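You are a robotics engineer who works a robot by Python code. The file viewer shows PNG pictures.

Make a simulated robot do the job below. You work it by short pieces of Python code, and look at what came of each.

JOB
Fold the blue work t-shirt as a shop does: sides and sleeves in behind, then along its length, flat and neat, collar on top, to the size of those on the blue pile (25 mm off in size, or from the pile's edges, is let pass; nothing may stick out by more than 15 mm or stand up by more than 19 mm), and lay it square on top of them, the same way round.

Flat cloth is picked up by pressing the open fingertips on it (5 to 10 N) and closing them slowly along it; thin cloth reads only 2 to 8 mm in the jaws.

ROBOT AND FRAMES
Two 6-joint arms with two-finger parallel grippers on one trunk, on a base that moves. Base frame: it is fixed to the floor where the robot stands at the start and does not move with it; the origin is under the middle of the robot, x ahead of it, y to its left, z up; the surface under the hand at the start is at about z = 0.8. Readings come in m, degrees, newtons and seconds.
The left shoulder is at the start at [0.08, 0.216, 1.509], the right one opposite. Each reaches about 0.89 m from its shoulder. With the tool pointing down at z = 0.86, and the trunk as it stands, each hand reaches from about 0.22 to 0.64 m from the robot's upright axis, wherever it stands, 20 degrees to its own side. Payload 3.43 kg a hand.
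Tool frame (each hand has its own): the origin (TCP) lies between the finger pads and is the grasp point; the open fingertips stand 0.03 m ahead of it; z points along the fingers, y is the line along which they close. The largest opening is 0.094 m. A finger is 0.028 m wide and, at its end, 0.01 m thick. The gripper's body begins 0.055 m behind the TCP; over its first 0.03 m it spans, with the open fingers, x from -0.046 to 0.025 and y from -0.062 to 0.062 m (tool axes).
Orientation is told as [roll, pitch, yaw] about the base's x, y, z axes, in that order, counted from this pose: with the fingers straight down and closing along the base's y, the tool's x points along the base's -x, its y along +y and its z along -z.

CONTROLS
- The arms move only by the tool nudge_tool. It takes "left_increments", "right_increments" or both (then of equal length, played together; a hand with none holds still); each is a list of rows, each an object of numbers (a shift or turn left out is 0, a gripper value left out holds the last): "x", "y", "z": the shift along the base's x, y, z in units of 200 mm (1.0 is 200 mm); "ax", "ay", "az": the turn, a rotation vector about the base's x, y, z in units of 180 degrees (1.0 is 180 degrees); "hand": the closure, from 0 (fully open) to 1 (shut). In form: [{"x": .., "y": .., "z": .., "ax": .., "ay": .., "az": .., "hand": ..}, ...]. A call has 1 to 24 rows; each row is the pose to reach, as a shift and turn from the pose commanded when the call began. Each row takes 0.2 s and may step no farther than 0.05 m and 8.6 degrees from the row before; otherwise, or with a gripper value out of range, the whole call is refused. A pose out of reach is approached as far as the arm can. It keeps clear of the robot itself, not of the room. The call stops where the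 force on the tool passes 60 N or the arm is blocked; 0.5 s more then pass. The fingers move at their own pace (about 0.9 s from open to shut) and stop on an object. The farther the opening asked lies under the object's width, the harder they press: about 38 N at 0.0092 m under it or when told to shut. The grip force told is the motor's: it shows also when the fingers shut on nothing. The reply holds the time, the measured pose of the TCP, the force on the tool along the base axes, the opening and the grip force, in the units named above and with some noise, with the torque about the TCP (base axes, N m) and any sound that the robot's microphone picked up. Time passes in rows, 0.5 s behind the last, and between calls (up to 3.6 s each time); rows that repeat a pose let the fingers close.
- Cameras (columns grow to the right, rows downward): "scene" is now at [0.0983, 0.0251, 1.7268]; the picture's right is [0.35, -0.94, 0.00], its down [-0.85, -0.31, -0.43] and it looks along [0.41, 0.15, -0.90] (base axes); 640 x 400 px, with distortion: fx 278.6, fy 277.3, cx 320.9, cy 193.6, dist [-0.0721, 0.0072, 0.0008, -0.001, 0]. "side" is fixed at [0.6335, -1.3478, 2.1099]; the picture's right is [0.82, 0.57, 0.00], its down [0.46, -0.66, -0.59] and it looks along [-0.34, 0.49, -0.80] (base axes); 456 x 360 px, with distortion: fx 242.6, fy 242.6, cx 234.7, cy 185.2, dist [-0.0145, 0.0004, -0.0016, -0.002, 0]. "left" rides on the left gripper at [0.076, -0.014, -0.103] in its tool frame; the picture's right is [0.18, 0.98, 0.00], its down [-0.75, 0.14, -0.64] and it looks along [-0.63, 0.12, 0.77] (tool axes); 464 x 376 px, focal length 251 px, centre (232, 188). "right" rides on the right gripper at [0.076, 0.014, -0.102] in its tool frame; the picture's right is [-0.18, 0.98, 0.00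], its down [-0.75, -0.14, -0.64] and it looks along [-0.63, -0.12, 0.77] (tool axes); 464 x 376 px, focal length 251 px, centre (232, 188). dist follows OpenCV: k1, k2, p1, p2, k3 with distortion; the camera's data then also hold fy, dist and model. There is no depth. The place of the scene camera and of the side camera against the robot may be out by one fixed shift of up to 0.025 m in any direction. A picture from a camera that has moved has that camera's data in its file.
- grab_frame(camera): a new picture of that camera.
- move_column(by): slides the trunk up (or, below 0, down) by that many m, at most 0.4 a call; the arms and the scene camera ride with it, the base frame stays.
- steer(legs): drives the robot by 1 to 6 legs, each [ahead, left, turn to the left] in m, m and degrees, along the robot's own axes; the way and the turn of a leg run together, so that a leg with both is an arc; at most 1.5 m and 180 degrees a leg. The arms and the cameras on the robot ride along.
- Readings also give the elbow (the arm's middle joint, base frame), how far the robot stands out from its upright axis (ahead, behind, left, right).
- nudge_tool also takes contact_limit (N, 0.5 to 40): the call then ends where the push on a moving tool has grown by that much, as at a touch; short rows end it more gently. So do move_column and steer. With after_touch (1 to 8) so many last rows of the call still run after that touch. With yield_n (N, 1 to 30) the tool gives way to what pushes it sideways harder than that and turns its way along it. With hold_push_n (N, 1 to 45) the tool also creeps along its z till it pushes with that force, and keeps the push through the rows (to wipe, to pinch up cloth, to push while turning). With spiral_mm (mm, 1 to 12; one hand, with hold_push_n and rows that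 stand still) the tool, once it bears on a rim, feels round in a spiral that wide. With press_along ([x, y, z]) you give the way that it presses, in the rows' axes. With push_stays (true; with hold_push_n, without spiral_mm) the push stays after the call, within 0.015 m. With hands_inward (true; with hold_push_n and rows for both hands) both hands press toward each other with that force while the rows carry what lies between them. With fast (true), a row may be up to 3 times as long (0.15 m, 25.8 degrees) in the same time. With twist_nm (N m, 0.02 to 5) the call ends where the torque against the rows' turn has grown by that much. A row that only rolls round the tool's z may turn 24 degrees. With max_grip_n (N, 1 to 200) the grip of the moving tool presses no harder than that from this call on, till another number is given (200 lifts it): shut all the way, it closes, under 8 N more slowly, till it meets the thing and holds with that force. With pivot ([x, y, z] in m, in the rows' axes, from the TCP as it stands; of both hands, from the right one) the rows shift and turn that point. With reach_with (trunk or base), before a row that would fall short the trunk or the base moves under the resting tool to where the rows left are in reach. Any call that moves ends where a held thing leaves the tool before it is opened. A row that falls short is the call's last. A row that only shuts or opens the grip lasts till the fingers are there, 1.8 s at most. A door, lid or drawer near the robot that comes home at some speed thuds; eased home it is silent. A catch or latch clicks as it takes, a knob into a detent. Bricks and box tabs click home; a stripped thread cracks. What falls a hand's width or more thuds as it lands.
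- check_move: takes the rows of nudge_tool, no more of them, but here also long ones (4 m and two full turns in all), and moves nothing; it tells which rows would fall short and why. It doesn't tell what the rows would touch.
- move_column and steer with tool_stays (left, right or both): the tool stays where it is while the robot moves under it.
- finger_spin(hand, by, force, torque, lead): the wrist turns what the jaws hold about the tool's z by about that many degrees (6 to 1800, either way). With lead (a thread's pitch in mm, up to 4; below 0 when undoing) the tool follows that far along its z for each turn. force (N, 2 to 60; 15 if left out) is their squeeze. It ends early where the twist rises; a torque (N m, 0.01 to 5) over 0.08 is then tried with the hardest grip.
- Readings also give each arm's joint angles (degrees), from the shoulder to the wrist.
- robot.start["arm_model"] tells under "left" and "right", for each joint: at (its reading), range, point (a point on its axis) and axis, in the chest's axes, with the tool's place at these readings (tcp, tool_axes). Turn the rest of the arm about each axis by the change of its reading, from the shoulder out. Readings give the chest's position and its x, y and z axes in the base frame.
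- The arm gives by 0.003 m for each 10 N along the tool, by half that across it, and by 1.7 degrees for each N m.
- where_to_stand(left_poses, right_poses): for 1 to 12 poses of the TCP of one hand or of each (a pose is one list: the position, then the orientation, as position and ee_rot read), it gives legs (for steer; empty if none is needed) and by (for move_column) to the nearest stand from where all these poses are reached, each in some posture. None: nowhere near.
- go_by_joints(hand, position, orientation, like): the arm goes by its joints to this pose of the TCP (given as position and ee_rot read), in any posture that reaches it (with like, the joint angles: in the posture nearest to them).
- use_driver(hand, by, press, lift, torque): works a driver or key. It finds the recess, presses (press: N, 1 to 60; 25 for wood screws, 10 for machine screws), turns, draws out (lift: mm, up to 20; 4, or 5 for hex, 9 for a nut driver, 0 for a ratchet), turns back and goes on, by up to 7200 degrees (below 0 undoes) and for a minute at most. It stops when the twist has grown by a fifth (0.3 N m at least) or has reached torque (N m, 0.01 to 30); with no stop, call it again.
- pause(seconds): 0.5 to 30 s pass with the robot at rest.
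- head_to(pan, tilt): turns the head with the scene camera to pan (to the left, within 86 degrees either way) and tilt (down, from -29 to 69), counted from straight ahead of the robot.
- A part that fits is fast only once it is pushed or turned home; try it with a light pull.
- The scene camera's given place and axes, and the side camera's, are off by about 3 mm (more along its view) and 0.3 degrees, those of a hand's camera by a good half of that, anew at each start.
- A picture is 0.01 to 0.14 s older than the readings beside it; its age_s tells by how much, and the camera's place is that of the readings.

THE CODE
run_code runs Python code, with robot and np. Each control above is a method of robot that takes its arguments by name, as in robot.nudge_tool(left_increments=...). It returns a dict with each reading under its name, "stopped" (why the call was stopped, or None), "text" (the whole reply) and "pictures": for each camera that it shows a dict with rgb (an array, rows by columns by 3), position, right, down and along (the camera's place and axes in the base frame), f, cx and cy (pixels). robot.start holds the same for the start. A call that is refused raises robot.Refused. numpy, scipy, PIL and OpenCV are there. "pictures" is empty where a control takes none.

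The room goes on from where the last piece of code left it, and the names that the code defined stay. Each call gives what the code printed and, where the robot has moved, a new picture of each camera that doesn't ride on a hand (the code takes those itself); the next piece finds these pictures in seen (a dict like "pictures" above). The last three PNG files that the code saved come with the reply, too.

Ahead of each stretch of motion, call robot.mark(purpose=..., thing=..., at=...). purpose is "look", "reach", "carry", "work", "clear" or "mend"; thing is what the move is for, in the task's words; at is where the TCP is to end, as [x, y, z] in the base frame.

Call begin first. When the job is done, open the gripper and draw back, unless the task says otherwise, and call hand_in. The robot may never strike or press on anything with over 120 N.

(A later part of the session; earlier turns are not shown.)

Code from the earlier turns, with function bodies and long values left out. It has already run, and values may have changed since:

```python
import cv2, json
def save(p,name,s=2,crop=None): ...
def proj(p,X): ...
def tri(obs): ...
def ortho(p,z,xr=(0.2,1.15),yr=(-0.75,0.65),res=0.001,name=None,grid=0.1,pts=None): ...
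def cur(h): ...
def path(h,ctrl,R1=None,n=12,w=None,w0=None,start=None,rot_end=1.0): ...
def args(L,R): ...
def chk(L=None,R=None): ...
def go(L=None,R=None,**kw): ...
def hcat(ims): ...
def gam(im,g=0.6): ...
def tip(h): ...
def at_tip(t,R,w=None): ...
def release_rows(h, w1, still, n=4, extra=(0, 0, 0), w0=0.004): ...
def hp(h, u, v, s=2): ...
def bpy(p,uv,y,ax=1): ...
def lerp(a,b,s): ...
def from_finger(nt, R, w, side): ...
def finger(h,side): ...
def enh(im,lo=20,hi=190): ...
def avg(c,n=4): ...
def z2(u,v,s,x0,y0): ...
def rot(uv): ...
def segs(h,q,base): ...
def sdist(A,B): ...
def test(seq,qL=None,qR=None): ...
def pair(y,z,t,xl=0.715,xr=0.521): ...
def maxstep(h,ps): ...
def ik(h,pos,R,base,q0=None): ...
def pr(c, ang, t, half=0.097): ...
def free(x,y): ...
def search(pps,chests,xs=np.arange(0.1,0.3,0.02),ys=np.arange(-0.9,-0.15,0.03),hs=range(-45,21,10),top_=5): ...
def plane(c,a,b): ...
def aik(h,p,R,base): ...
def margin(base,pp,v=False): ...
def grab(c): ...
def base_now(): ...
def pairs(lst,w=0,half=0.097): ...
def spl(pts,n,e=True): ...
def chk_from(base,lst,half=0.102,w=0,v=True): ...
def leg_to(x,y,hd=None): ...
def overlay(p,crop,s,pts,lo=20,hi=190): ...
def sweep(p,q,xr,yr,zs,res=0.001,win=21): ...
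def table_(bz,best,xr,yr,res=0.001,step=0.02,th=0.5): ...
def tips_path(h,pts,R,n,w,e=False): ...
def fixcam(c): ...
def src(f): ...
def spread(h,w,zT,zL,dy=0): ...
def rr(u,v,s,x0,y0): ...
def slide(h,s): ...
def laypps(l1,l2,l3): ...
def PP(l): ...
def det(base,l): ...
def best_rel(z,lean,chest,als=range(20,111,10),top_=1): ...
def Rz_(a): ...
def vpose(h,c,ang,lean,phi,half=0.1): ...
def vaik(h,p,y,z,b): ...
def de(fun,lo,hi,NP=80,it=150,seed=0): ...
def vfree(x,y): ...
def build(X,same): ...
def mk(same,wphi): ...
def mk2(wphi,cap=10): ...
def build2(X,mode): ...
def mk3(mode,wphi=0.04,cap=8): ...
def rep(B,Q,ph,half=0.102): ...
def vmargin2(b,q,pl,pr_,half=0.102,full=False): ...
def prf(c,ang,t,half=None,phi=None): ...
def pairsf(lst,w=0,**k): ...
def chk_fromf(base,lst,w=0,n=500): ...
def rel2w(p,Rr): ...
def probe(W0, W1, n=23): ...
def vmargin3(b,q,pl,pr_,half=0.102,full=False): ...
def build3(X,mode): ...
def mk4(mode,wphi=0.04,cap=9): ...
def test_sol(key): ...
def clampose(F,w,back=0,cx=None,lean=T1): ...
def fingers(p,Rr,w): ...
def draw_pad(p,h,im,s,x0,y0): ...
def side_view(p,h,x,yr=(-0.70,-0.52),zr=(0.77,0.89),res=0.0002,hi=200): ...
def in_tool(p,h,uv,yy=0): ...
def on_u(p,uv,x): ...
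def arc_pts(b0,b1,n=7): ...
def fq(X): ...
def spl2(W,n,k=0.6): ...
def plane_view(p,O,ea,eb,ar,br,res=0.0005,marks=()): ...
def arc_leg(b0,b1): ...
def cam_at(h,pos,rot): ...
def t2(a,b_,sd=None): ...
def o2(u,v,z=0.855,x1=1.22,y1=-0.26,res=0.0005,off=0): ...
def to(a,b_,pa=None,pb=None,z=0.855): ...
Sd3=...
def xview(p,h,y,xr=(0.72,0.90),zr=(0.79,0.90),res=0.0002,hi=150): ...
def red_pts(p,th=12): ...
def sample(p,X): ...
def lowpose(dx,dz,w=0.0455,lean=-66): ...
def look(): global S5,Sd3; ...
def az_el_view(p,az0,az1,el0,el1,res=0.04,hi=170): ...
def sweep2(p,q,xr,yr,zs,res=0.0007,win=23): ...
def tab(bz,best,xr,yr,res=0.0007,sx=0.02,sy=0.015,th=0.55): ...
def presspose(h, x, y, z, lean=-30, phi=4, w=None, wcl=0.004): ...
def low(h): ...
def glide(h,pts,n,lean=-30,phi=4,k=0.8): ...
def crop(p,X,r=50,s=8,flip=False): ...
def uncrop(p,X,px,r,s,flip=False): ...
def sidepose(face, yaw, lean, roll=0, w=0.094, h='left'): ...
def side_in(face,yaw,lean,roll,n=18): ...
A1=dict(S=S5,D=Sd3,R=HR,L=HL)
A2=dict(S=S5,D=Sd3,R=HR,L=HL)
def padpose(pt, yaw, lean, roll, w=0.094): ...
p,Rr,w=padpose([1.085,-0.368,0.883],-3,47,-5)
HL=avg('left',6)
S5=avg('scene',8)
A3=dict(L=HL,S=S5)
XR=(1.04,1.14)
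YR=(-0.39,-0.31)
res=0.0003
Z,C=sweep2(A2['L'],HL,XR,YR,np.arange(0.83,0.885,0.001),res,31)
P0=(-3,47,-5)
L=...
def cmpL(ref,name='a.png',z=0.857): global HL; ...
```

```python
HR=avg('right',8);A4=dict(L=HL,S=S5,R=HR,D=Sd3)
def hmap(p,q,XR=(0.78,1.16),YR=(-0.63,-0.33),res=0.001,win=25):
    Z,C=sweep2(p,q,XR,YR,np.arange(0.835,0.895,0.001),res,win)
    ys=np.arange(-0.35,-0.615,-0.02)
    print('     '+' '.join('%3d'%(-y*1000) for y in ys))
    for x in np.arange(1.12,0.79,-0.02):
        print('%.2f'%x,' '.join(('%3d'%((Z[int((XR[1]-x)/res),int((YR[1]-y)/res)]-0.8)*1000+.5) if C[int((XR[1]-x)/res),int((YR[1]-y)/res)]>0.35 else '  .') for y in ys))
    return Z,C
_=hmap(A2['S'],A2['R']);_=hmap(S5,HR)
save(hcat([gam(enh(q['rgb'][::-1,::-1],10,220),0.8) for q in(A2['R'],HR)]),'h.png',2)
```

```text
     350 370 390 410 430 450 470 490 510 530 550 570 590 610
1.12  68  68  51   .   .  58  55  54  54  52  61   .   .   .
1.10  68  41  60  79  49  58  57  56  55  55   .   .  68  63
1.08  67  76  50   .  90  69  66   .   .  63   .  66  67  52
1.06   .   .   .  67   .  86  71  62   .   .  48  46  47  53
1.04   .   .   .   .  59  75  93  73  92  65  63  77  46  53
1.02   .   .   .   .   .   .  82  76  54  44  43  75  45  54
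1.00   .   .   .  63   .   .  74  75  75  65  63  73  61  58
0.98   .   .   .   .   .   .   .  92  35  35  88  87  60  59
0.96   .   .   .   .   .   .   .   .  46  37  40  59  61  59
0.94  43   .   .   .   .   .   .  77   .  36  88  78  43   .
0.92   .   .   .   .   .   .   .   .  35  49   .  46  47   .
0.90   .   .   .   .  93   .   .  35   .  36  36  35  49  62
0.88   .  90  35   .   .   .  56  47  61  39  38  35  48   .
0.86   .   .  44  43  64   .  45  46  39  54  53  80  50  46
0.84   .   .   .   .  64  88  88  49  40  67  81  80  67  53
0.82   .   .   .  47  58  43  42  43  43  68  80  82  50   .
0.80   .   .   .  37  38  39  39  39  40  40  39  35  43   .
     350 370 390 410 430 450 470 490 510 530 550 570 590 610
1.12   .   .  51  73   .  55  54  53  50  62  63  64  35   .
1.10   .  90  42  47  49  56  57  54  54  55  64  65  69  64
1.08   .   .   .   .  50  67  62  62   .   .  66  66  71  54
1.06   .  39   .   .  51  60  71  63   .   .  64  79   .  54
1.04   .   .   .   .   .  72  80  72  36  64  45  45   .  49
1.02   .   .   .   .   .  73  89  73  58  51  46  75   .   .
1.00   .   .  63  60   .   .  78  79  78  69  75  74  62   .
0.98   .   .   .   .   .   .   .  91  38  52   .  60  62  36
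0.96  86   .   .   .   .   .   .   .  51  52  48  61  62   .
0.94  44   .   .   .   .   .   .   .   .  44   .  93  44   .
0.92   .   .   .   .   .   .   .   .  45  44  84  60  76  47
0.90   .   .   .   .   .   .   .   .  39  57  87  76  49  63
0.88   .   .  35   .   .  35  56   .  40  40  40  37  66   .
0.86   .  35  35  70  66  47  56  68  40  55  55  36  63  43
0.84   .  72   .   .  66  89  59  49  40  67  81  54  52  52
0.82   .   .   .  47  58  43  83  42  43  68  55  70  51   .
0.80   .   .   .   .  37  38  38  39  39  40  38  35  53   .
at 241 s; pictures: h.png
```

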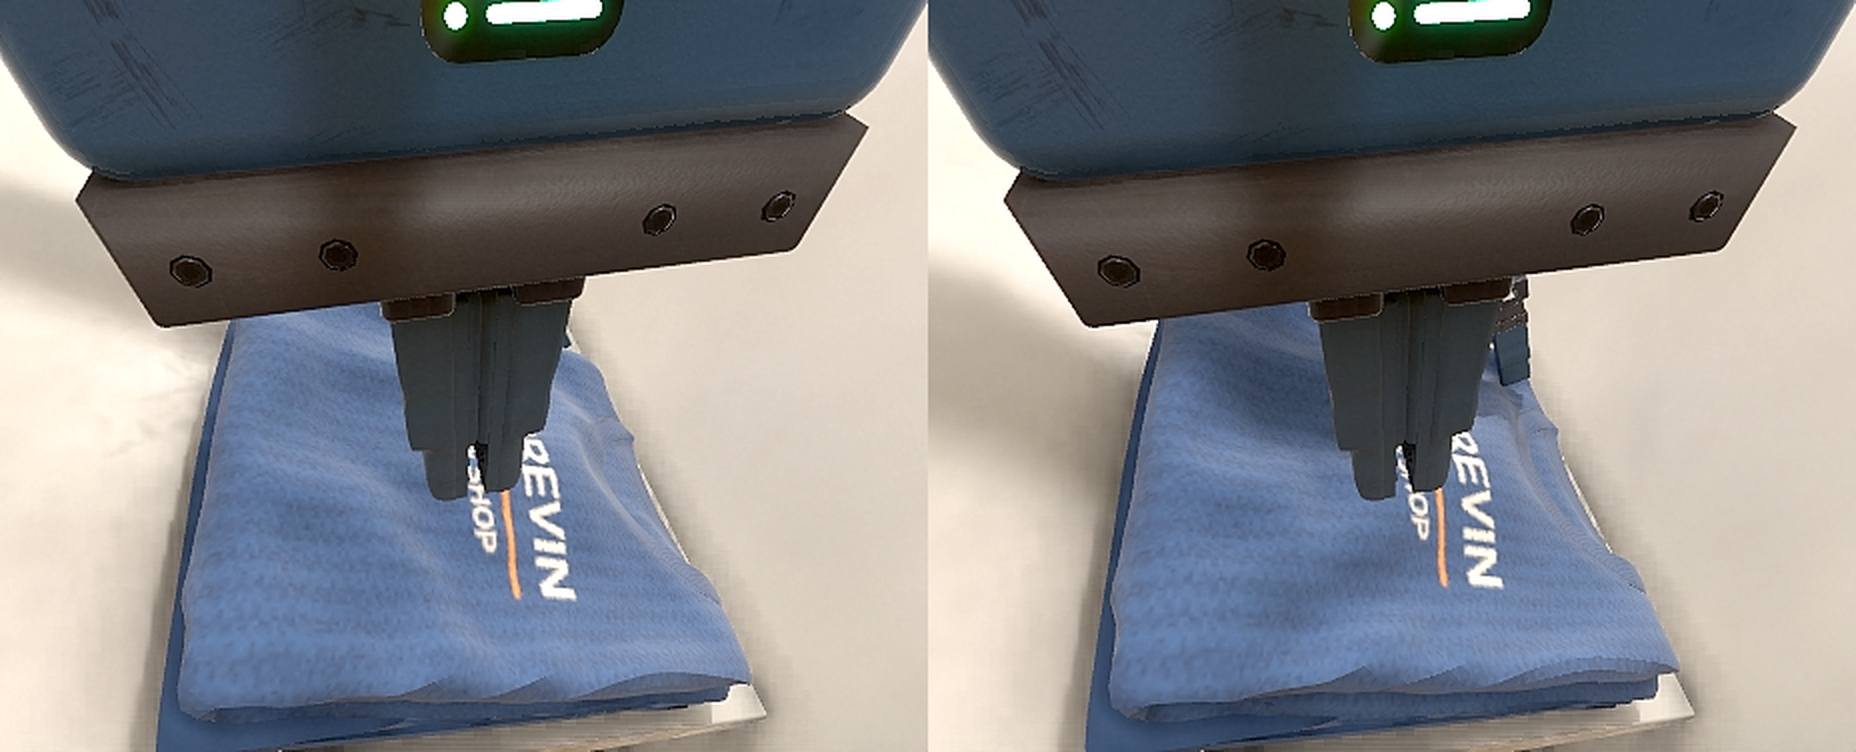

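```python
def rp(x,y,z,lean,w=0.06,phi=4): return presspose('right',x,y,z,lean,phi,w,w)
for lean in(-50,-55,-60,-65):
    for x in(1.06,1.085):
        print(lean,x,end=' ');chk(None,[rp(x,-0.58,0.851,lean)])
save(gam(enh(ortho(HR,0.862,(0.78,1.16),(-0.65,-0.40),0.0004,grid=0.02),10,220),0.8),'a.png',1)
```

```text
-50 1.06 every row is in reach
-50 1.085 right hand would fall short: row 1 (row 1: the arm is stretched; short by 0.011 m and 1.0 degrees; the last pose is in reach with the trunk moved by -0.05 m; with reach_with the robot looks for a place from which the rows are in reach)
-55 1.06 every row is in reach
-55 1.085 every row is in reach
-60 1.06 every row is in reach
-60 1.085 every row is in reach
-65 1.06 every row is in reach
-65 1.085 every row is in reach
at 241 s; pictures: scene, side, a.png
```

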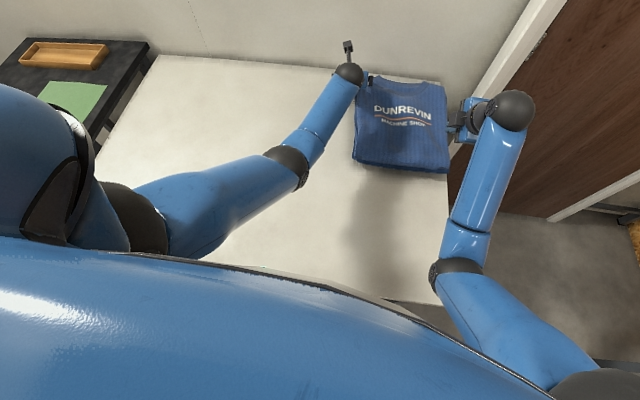

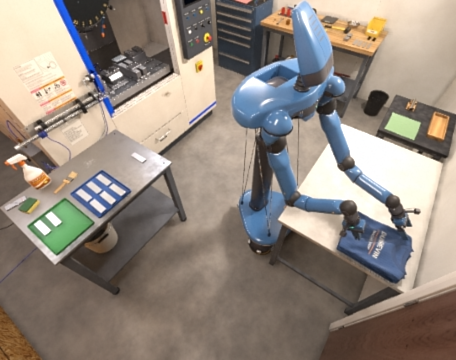

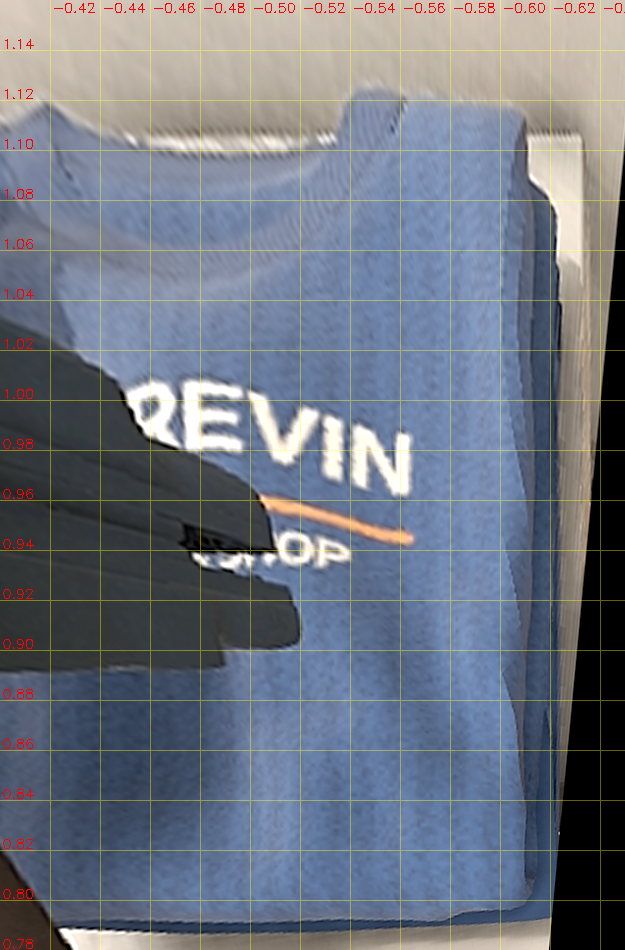

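```python
p,Rr,w=rp(1.062,-0.574,0.895,-54)
R_=path('right',[p+np.array([-0.10,0,0.05]),p],Rr,10,w=0.06,w0=0.003)
r=chk(None,R_);print(maxstep('right',R_))
if 'fall short' not in r['text']:
    robot.mark(purpose='reach',thing='right shoulder of the blue work t-shirt',at=list(map(float,p)))
    go(None,R_)
    HR=avg('right',8)
    save(gam(enh(HR['rgb'][::-1,::-1],10,220),0.8),'h.png',3)
    XR=(0.80,1.16);YR=(-0.63,-0.40)
    Z,C=sweep2(A4['R'],HR,XR,YR,np.arange(0.835,0.895,0.001));tab(Z,C,XR,YR,th=0.5)
```

```text
every row is in reach
(np.float64(0.0289), np.float64(2.35))
stopped None t 243.3 base [0.2566, -0.312, -11.8] chest [0.255, -0.3132, 1.2927]
left [1.0736, -0.3096, 0.8762] [5.4, 46.7, -175.8] F [-0.1, -1.3, 0.7] w 0.094 0.0 [-6.7, 39.1, 0.0, 54.2, -14.9, -48.4, -154.3]
right [1.0616, -0.5765, 0.9453] [-54.3, -2.3, 93.1] F [-0.4, -2.3, 0.4] w 0.06 0.1 [-7.1, 46.6, 0.0, 49.1, 11.4, -42.3, -101.3]
["right joints allow a turn about the tool's z of: [270.0, -70.0]"]
      408  423  438  453  468  483  498  513  528  543  558  573  588  603  618
1.15   42    .    .    .    .   38   38    .    .   53   49    .    .    .    .
1.13   47   42   42    .    .    .    .    .   58   55    .    .    .    .    .
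1.11    .    .    .    .    .    .    .    .   55    .    .    .    .   59   55
1.09    .    .   73    .    .   63    .    .    .    .    .   64   67   69    .
1.07    .    .    .    .    .    .    .    .    .    .   61   62    .   78    .
1.05    .    .    .    .    .    .    .    .    .   60   59   59   63   68    .
1.03    .    .    .    .    .    .    .    .   61   60   58   58   60   68   62
1.01    .    .    .    .    .    .    .    .   64   59   57   57    .    .    .
0.99    .    .    .    .    .    .   86   71   65    .    .    .    .    .    .
0.97    .   52    .    .    .   74   74    .    .    .    .    .    .    .    .
0.95    .    .    .    .    .    .    .    .    .    .    .    .    .    .    .
0.93    .    .    .    .    .    .    .    .    .    .    .    .    .    .    .
0.91    .    .    .    .    .    .    .    .    .    .    .    .    .    .    .
0.89    .    .    .    .    .    .    .    .    .    .    .    .    .    .    .
0.87    .    .    .    .    .    .    .    .    .    .    .    .    .    .    .
0.85    .    .    .    .    .    .    .    .    .    .    .    .    .    .    .
0.83    .    .    .    .    .    .    .    .    .    .    .    .    .    .    .
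0.81    .    .    .    .    .    .    .    .    .    .    .    .    .    .    .
at 243 s; pictures: scene, side, h.png
```

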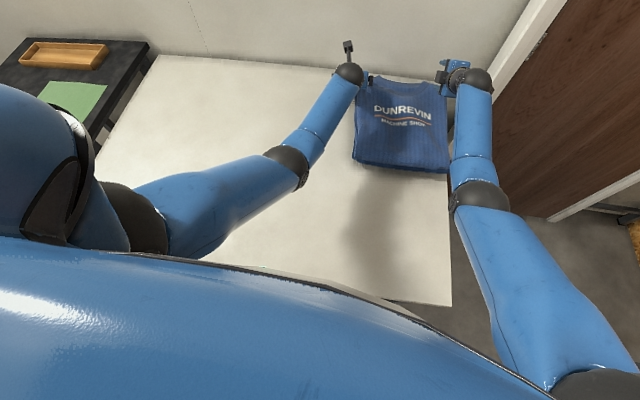

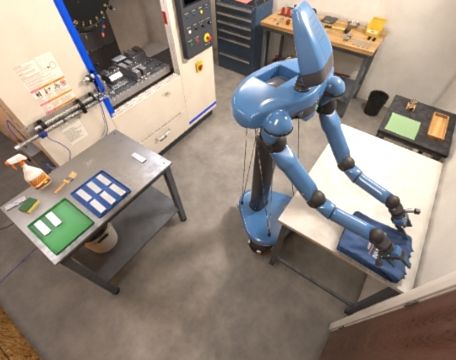

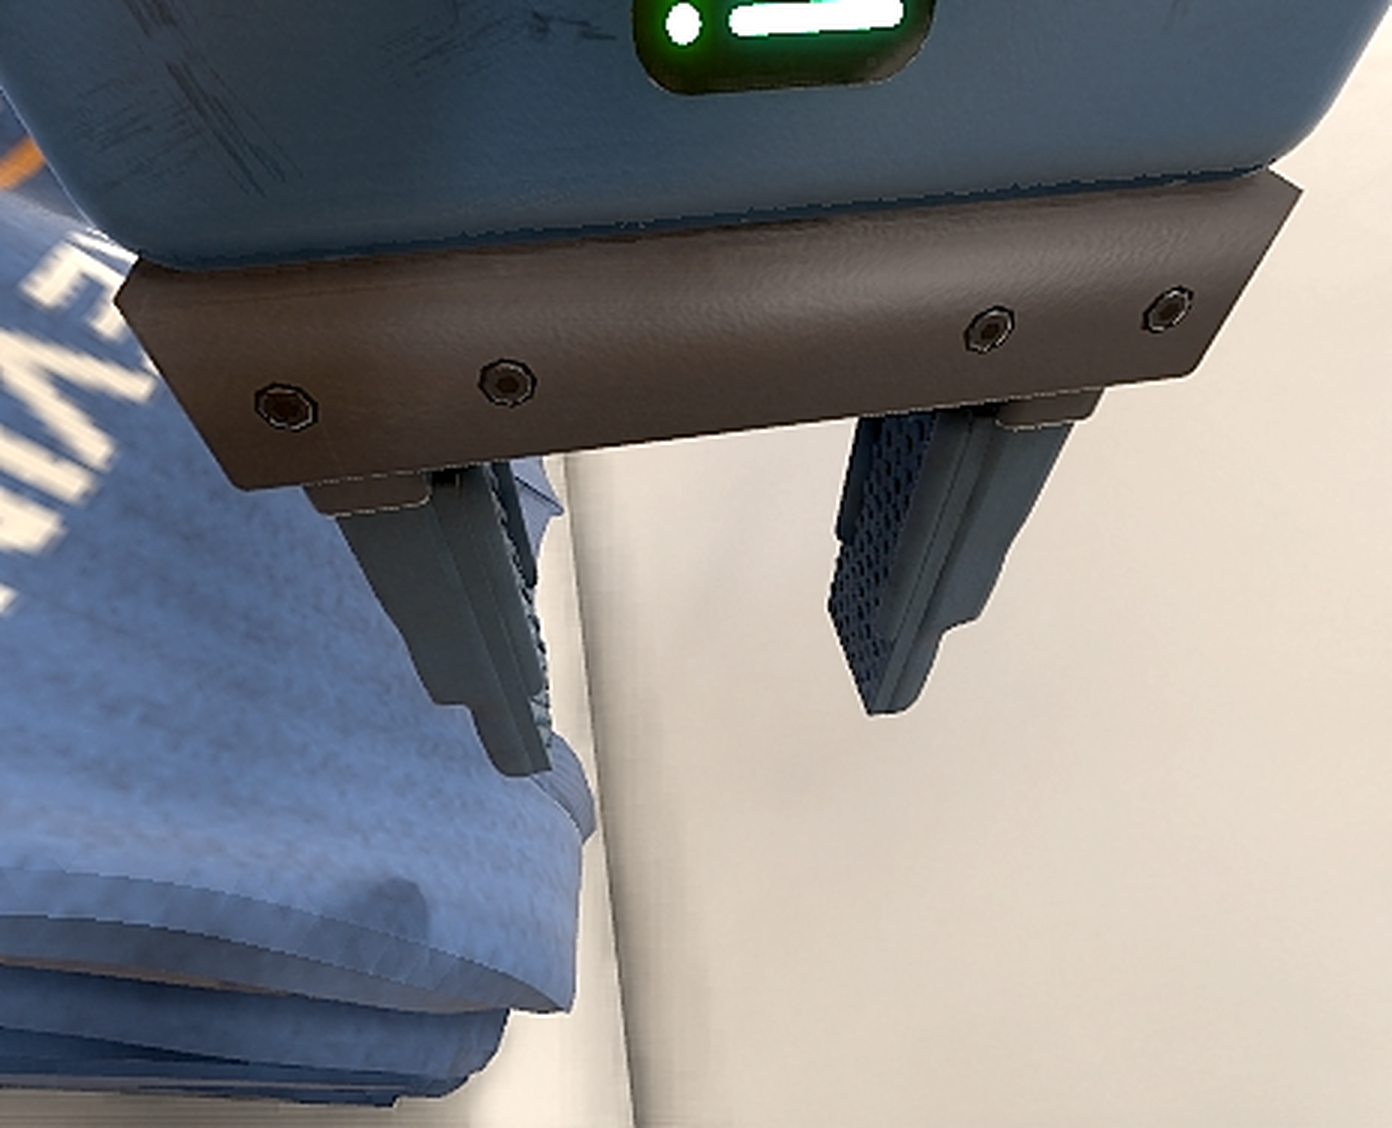

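```python
A5=dict(R=HR)
R_=[rp(x,y,z,-54) for x,y,z in[(1.062,-0.574,0.882),(1.062,-0.574,0.868),(1.062,-0.574,0.859),(1.063,-0.574,0.854),(1.065,-0.5745,0.852),(1.068,-0.5755,0.852),(1.071,-0.5765,0.852),(1.074,-0.5775,0.852)]]
robot.mark(purpose='work',thing='top half of the blue work t-shirt',at=list(map(float,R_[-1][0])))
go(None,R_)
HR=avg('right',6);HL=avg('left',6)
save(hcat([gam(enh(HL['rgb'],10,220),0.8),gam(enh(HR['rgb'][::-1,::-1],10,220),0.8)]),'h.png',2);look()
```

```text
stopped None t 245.4 base [0.2566, -0.312, -11.8] chest [0.2549, -0.313, 1.2907]
left [1.0735, -0.3095, 0.8763] [5.4, 46.7, -175.8] F [-0.4, -1.1, 1.0] w 0.094 0.0 [-6.7, 39.1, 0.0, 54.6, -14.8, -48.8, -154.5]
right [1.0728, -0.5796, 0.9021] [-54.1, -2.4, 93.1] F [-0.4, -2.3, 1.8] w 0.06 0.2 [-6.8, 52.5, 0.0, 30.3, 16.0, -29.9, -106.8]
["right joints allow a turn about the tool's z of: [280.0, -60.0]"]
at 245 s; pictures: scene, side, h.png, a.png
```

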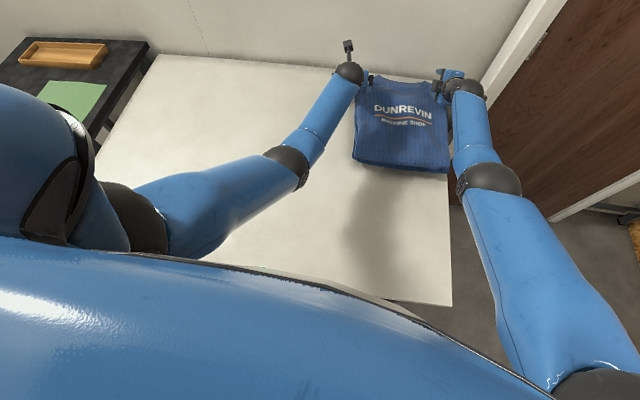

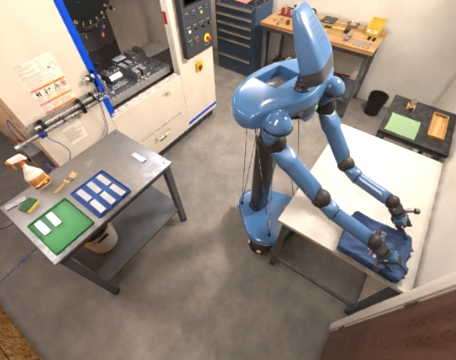

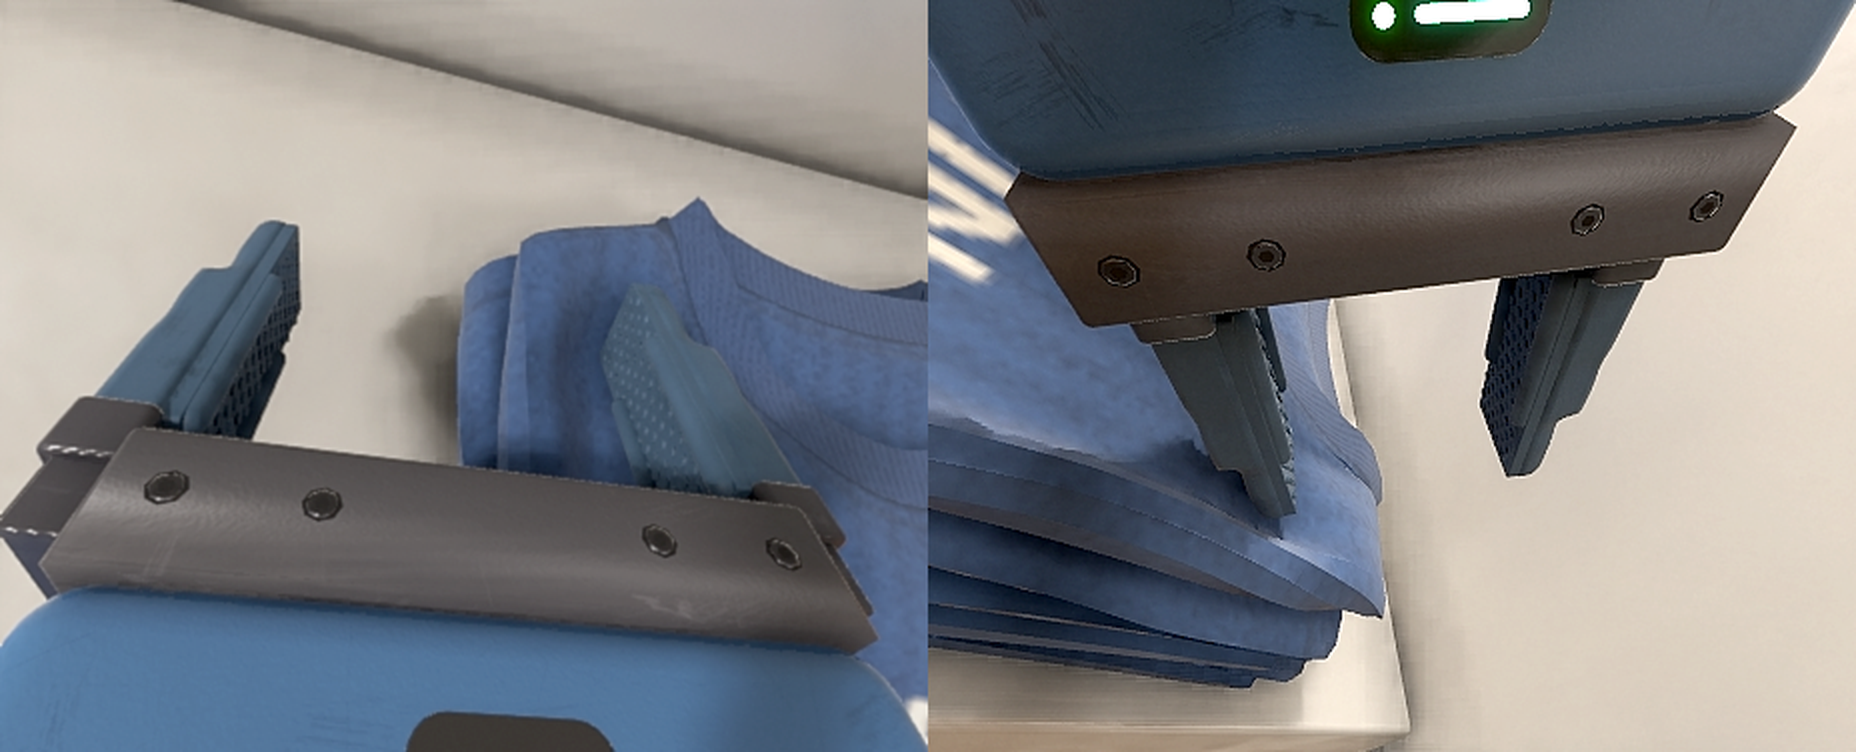

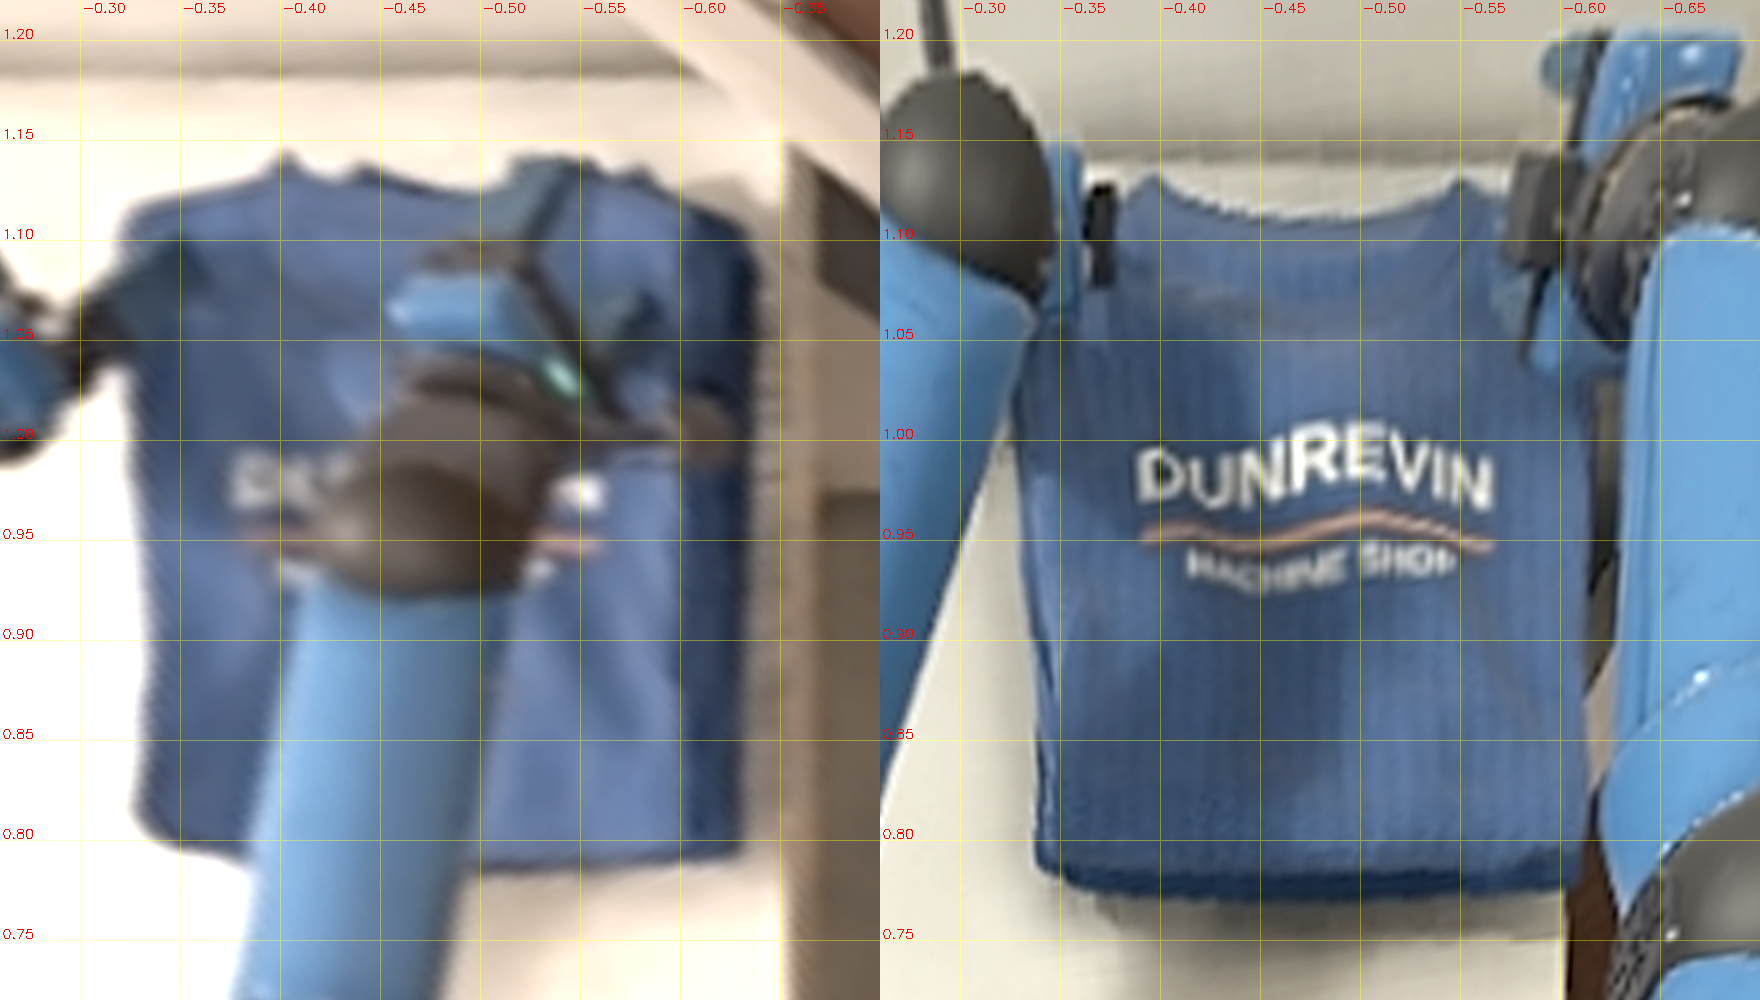

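```python
A6=dict(S=S5,D=Sd3,L=HL,R=HR)
def flow(p,q,pts,z=0.862,res=0.0005,r=0.02):
    for x,y in pts:
        A=cv2.cvtColor(ortho(p,z,(x-r,x+r),(y-r,y+r),res,grid=0),cv2.COLOR_RGB2GRAY).astype(np.float32)
        B=cv2.cvtColor(ortho(q,z,(x-r-0.02,x+r+0.02),(y-r-0.02,y+r+0.02),res,grid=0),cv2.COLOR_RGB2GRAY).astype(np.float32)
        hpf=lambda I:I-cv2.GaussianBlur(I,(0,0),10)
        m=cv2.matchTemplate(hpf(B),hpf(A),cv2.TM_CCOEFF_NORMED);_,mx,_,(j,i)=cv2.minMaxLoc(m)
        print((x,y),'dx %.1f dy %.1f c %.2f'%(-(i*res-0.02)*1000,-(j*res-0.02)*1000,mx))
pts=[(0.98,-0.40),(0.98,-0.44),(0.99,-0.48),(0.99,-0.51),(0.98,-0.55),(0.94,-0.43),(0.945,-0.50),(0.945,-0.54),(1.125,-0.55),(1.125,-0.40),(0.785,-0.595),(0.79,-0.35)]
flow(A2['S'],A4['S'],pts);print();flow(A4['S'],A6['S'],pts)
save(hcat([gam(enh(ortho(q,0.858,(1.0,1.16),(-0.65,-0.50),0.0002,grid=0.02),10,220),0.8) for q in(A5['R'],HR)]),'a.png',1)
```

```text
(0.98, -0.4) dx 0.5 dy 3.0 c 0.93
(0.98, -0.44) dx -1.5 dy 4.5 c 0.90
(0.99, -0.48) dx 3.5 dy 5.5 c 0.94
(0.99, -0.51) dx 6.5 dy 5.0 c 0.84
(0.98, -0.55) dx 3.0 dy 5.5 c 0.92
(0.94, -0.43) dx -0.5 dy 1.5 c 0.80
(0.945, -0.5) dx 3.5 dy 3.0 c 0.79
(0.945, -0.54) dx 5.5 dy 5.0 c 0.72
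(1.125, -0.55) dx -0.0 dy 8.5 c 0.82
(1.125, -0.4) dx -0.0 dy 6.0 c 0.79
(0.785, -0.595) dx 0.5 dy -0.5 c 0.93
(0.79, -0.35) dx -0.0 dy -0.0 c 0.74

(0.98, -0.4) dx -0.0 dy -0.0 c 0.92
(0.98, -0.44) dx 1.0 dy -0.5 c 0.87
(0.99, -0.48) dx -0.0 dy -1.0 c 0.95
(0.99, -0.51) dx -0.0 dy -0.5 c 0.91
(0.98, -0.55) dx 1.0 dy -1.0 c 0.94
(0.94, -0.43) dx 1.0 dy 0.5 c 0.89
(0.945, -0.5) dx -1.0 dy -0.0 c 0.90
(0.945, -0.54) dx -0.5 dy -1.5 c 0.80
(1.125, -0.55) dx -0.5 dy -1.0 c 0.84
(1.125, -0.4) dx -0.0 dy 0.5 c 0.84
(0.785, -0.595) dx -1.0 dy 0.5 c 0.91
(0.79, -0.35) dx -1.0 dy -0.0 c 0.91
at 245 s; pictures: a.png
```

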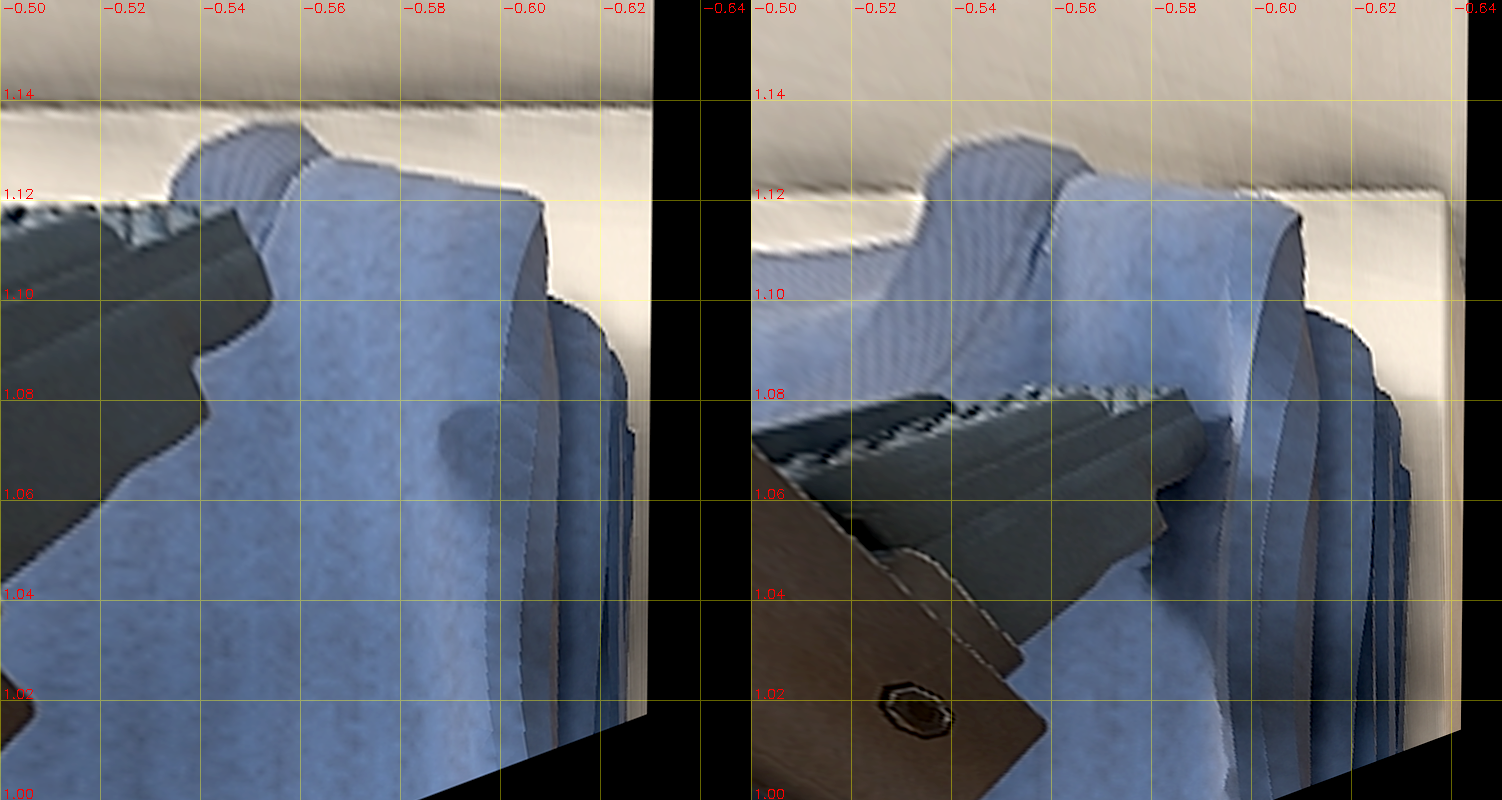

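```python
L=[padpose([x,y,z],*P0) for x,y,z in[(1.085,-0.358,0.8505),(1.083,-0.358,0.851),(1.082,-0.358,0.854),(1.082,-0.358,0.861),(1.082,-0.356,0.871),(1.083,-0.352,0.881)]]
robot.mark(purpose='clear',thing='left shoulder of the blue work t-shirt',at=list(map(float,L[-1][0])))
go(L)
cmpL(A3['L'],'h.png');look()
flow(A2['S'],S5,pts)
```

```text
stopped None t 246.9 base [0.2566, -0.312, -11.8] chest [0.255, -0.3128, 1.2907]
left [1.0687, -0.3024, 0.9071] [5.4, 46.7, -175.3] F [-0.7, -1.5, -0.7] w 0.094 0.0 [-6.3, 37.7, 0.0, 62.6, -13.6, -55.2, -156.4]
right [1.0726, -0.5794, 0.9019] [-54.1, -2.4, 93.1] F [-0.2, -2.4, 1.8] w 0.06 0.0 [-6.9, 52.4, 0.0, 30.3, 16.0, -30.0, -106.8]
["left joints allow a turn about the tool's z of: [10.0, -330.0]"]
(0.98, -0.4) dx 0.5 dy 3.0 c 0.93
(0.98, -0.44) dx -1.0 dy 3.5 c 0.92
(0.99, -0.48) dx 3.5 dy 4.0 c 0.95
(0.99, -0.51) dx 5.5 dy 3.5 c 0.89
(0.98, -0.55) dx 3.5 dy 4.5 c 0.91
(0.94, -0.43) dx 0.5 dy 1.5 c 0.86
(0.945, -0.5) dx 2.5 dy 2.5 c 0.88
(0.945, -0.54) dx 4.5 dy 4.0 c 0.88
(1.125, -0.55) dx 1.0 dy 7.0 c 0.83
(1.125, -0.4) dx -0.5 dy 6.5 c 0.72
(0.785, -0.595) dx -0.5 dy 0.5 c 0.90
(0.79, -0.35) dx -1.0 dy -0.0 c 0.85
at 247 s; pictures: scene, side, h.png, a.png
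```

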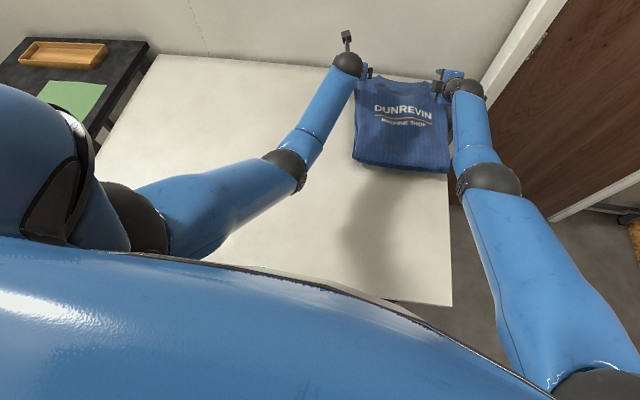

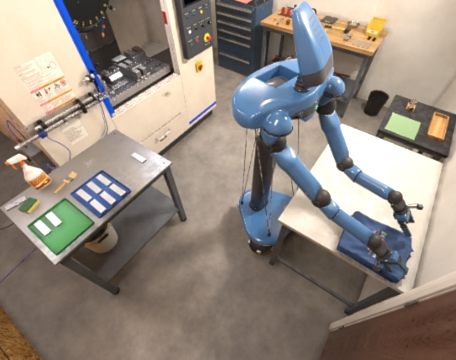

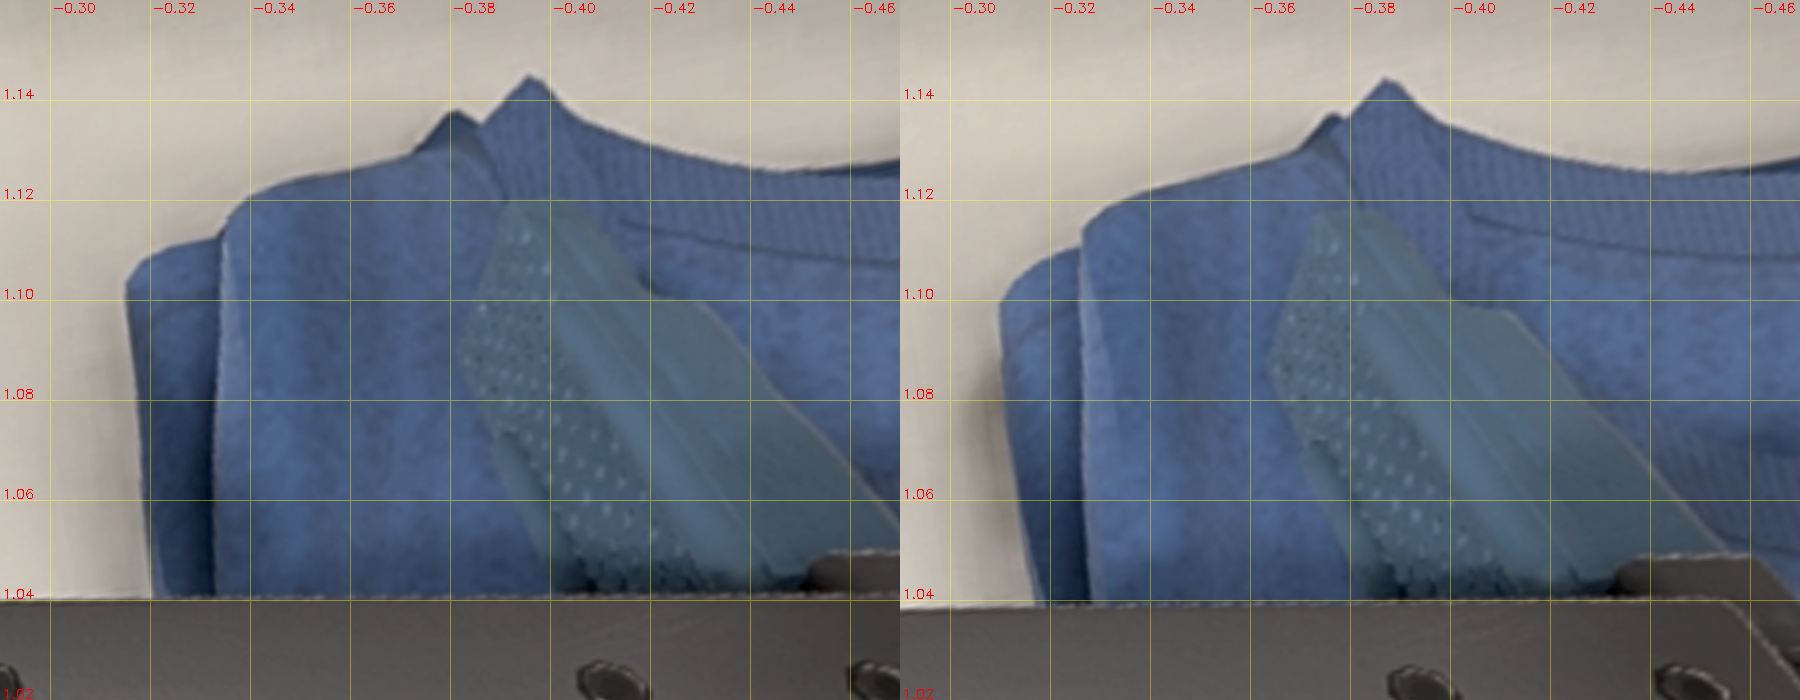

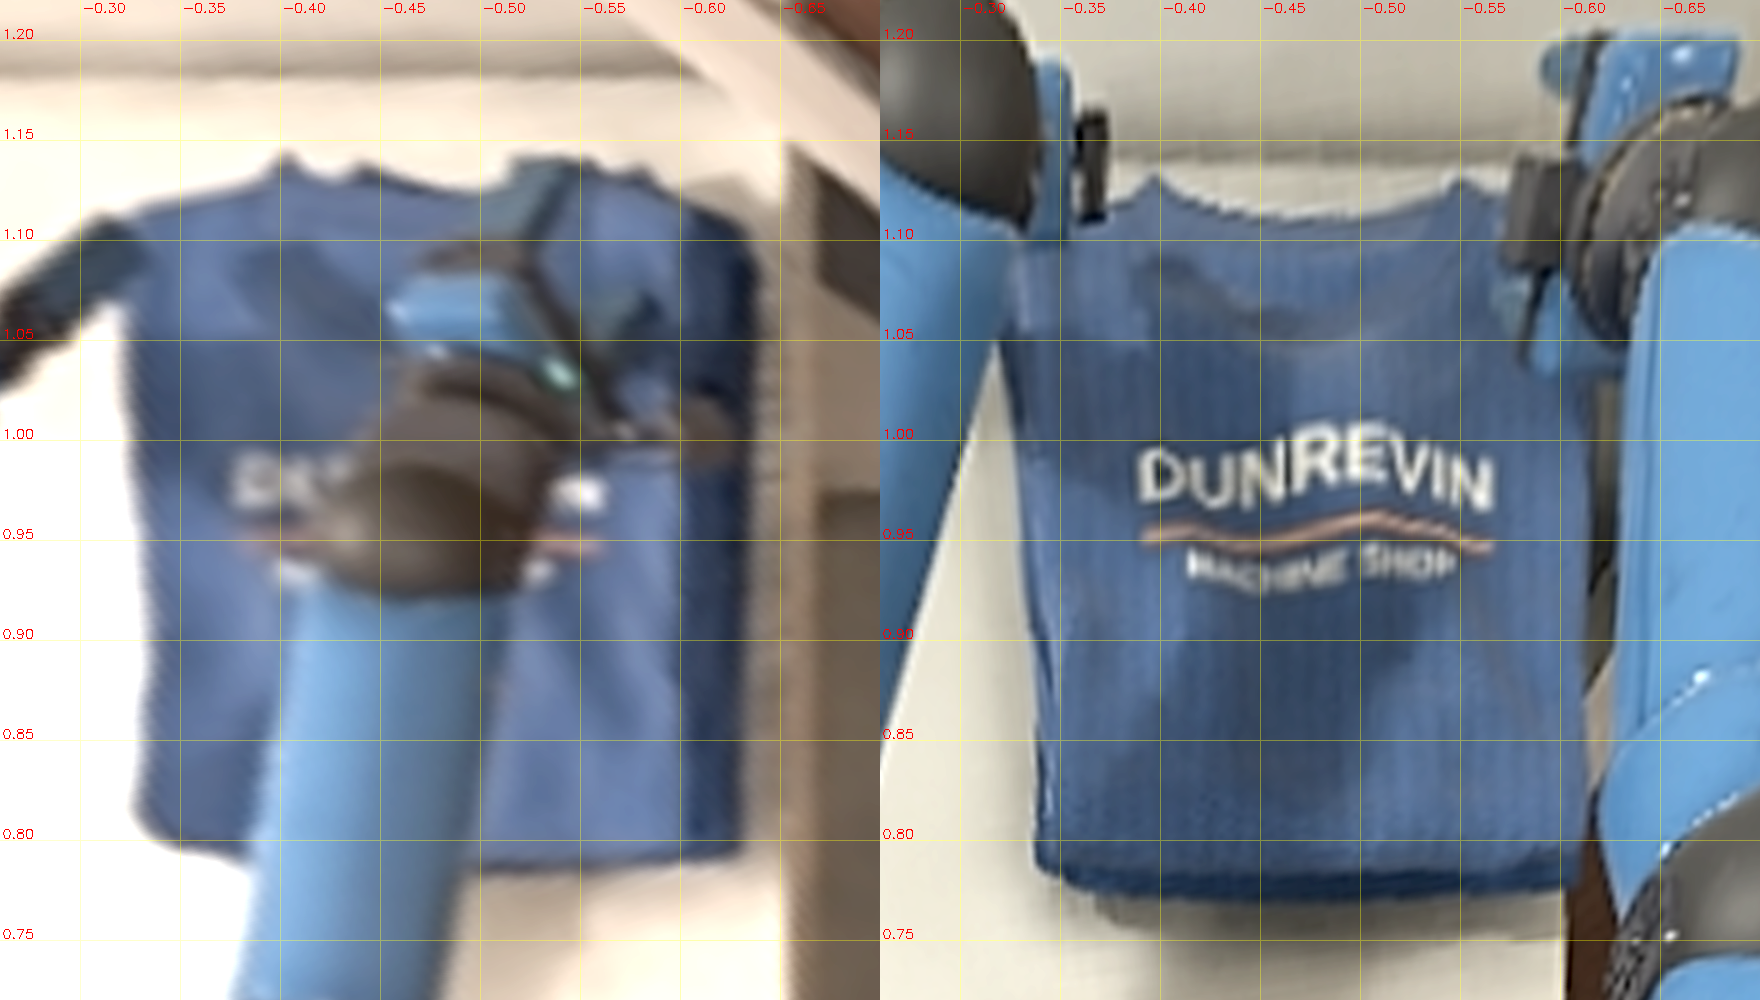

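```python
A7=dict(L=HL,S=S5)
p,Rr,w=sidepose([1.118,-0.300,0.828],-4,60,-3)
L=path('left',[cur('left')[0]+np.array([0.005,0.075,0.0]),p+np.array([0,0.012,0.035]),p],Rr,8)
ys=[-0.307,-0.313,-0.318,-0.323,-0.327,-0.330,-0.333,-0.3345]
L2=[sidepose([1.118,y,0.828+0.003*i/7],-4-4.5*i/7,60,-3) for i,y in enumerate(ys)]
for q in L:
    n=q[1][:,1]*np.sign(q[1][1,1]);print(np.round(q[0]+0.03*q[1][:,2]-0.057*n-0.014*q[1][:,0],3))
r=chk(L+L2);print(maxstep('left',L+L2))
```

```text
[ 1.084 -0.344  0.88 ]
[ 1.087 -0.324  0.877]
[ 1.092 -0.308  0.871]
[ 1.098 -0.298  0.861]
[ 1.104 -0.294  0.849]
[ 1.108 -0.295  0.836]
[ 1.11  -0.297  0.824]
[ 1.111 -0.3    0.816]
every row is in reach
(np.float64(0.0199), np.float64(1.79))
at 247 s; pictures: scene, side
```

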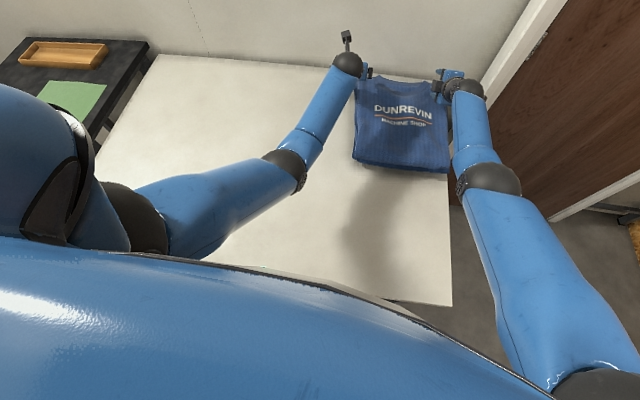

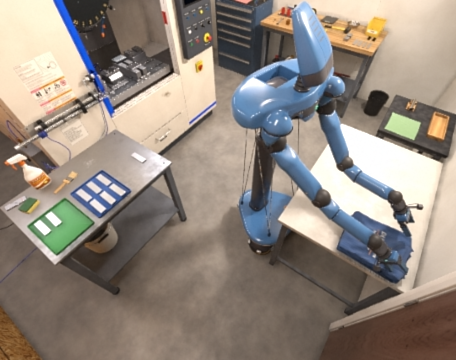

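```python
robot.mark(purpose='work',thing='hem corner of the blue work t-shirt',at=list(map(float,L2[-1][0])))
go(L+L2)
HL=avg('left',4);save(hcat([gam(enh(q['rgb'],10,220),0.8) for q in(A1['L'],HL)]),'h.png',2);look()
flow(A7['S'],S5,pts)
```

```text
stopped None t 250.5 base [0.2566, -0.312, -11.8] chest [0.2551, -0.3127, 1.2907]
left [1.0998, -0.2739, 0.8438] [4.8, 59.7, 177.2] F [-1.0, -0.1, 0.2] w 0.094 0.1 [-1.6, 38.2, 0.0, 43.6, -11.5, -22.4, -164.0]
right [1.0727, -0.5792, 0.9019] [-54.1, -2.4, 93.1] F [0.0, -2.3, 1.7] w 0.06 0.0 [-6.9, 52.4, 0.0, 30.3, 16.0, -30.0, -106.8]
["left joints allow a turn about the tool's z of: [10.0, -330.0]"]
(0.98, -0.4) dx -0.0 dy -0.5 c 0.97
(0.98, -0.44) dx -0.0 dy -0.5 c 0.94
(0.99, -0.48) dx -0.0 dy -0.0 c 0.97
(0.99, -0.51) dx -0.0 dy -0.0 c 0.98
(0.98, -0.55) dx -0.0 dy -0.0 c 0.98
(0.94, -0.43) dx -0.0 dy -0.0 c 0.92
(0.945, -0.5) dx -0.0 dy -0.0 c 0.96
(0.945, -0.54) dx -0.0 dy -0.0 c 0.94
(1.125, -0.55) dx -0.0 dy -0.0 c 0.96
(1.125, -0.4) dx 0.5 dy -0.5 c 0.93
(0.785, -0.595) dx -0.0 dy -0.0 c 0.92
(0.79, -0.35) dx -0.5 dy -0.5 c 0.84
at 251 s; pictures: scene, side, h.png, a.png
```

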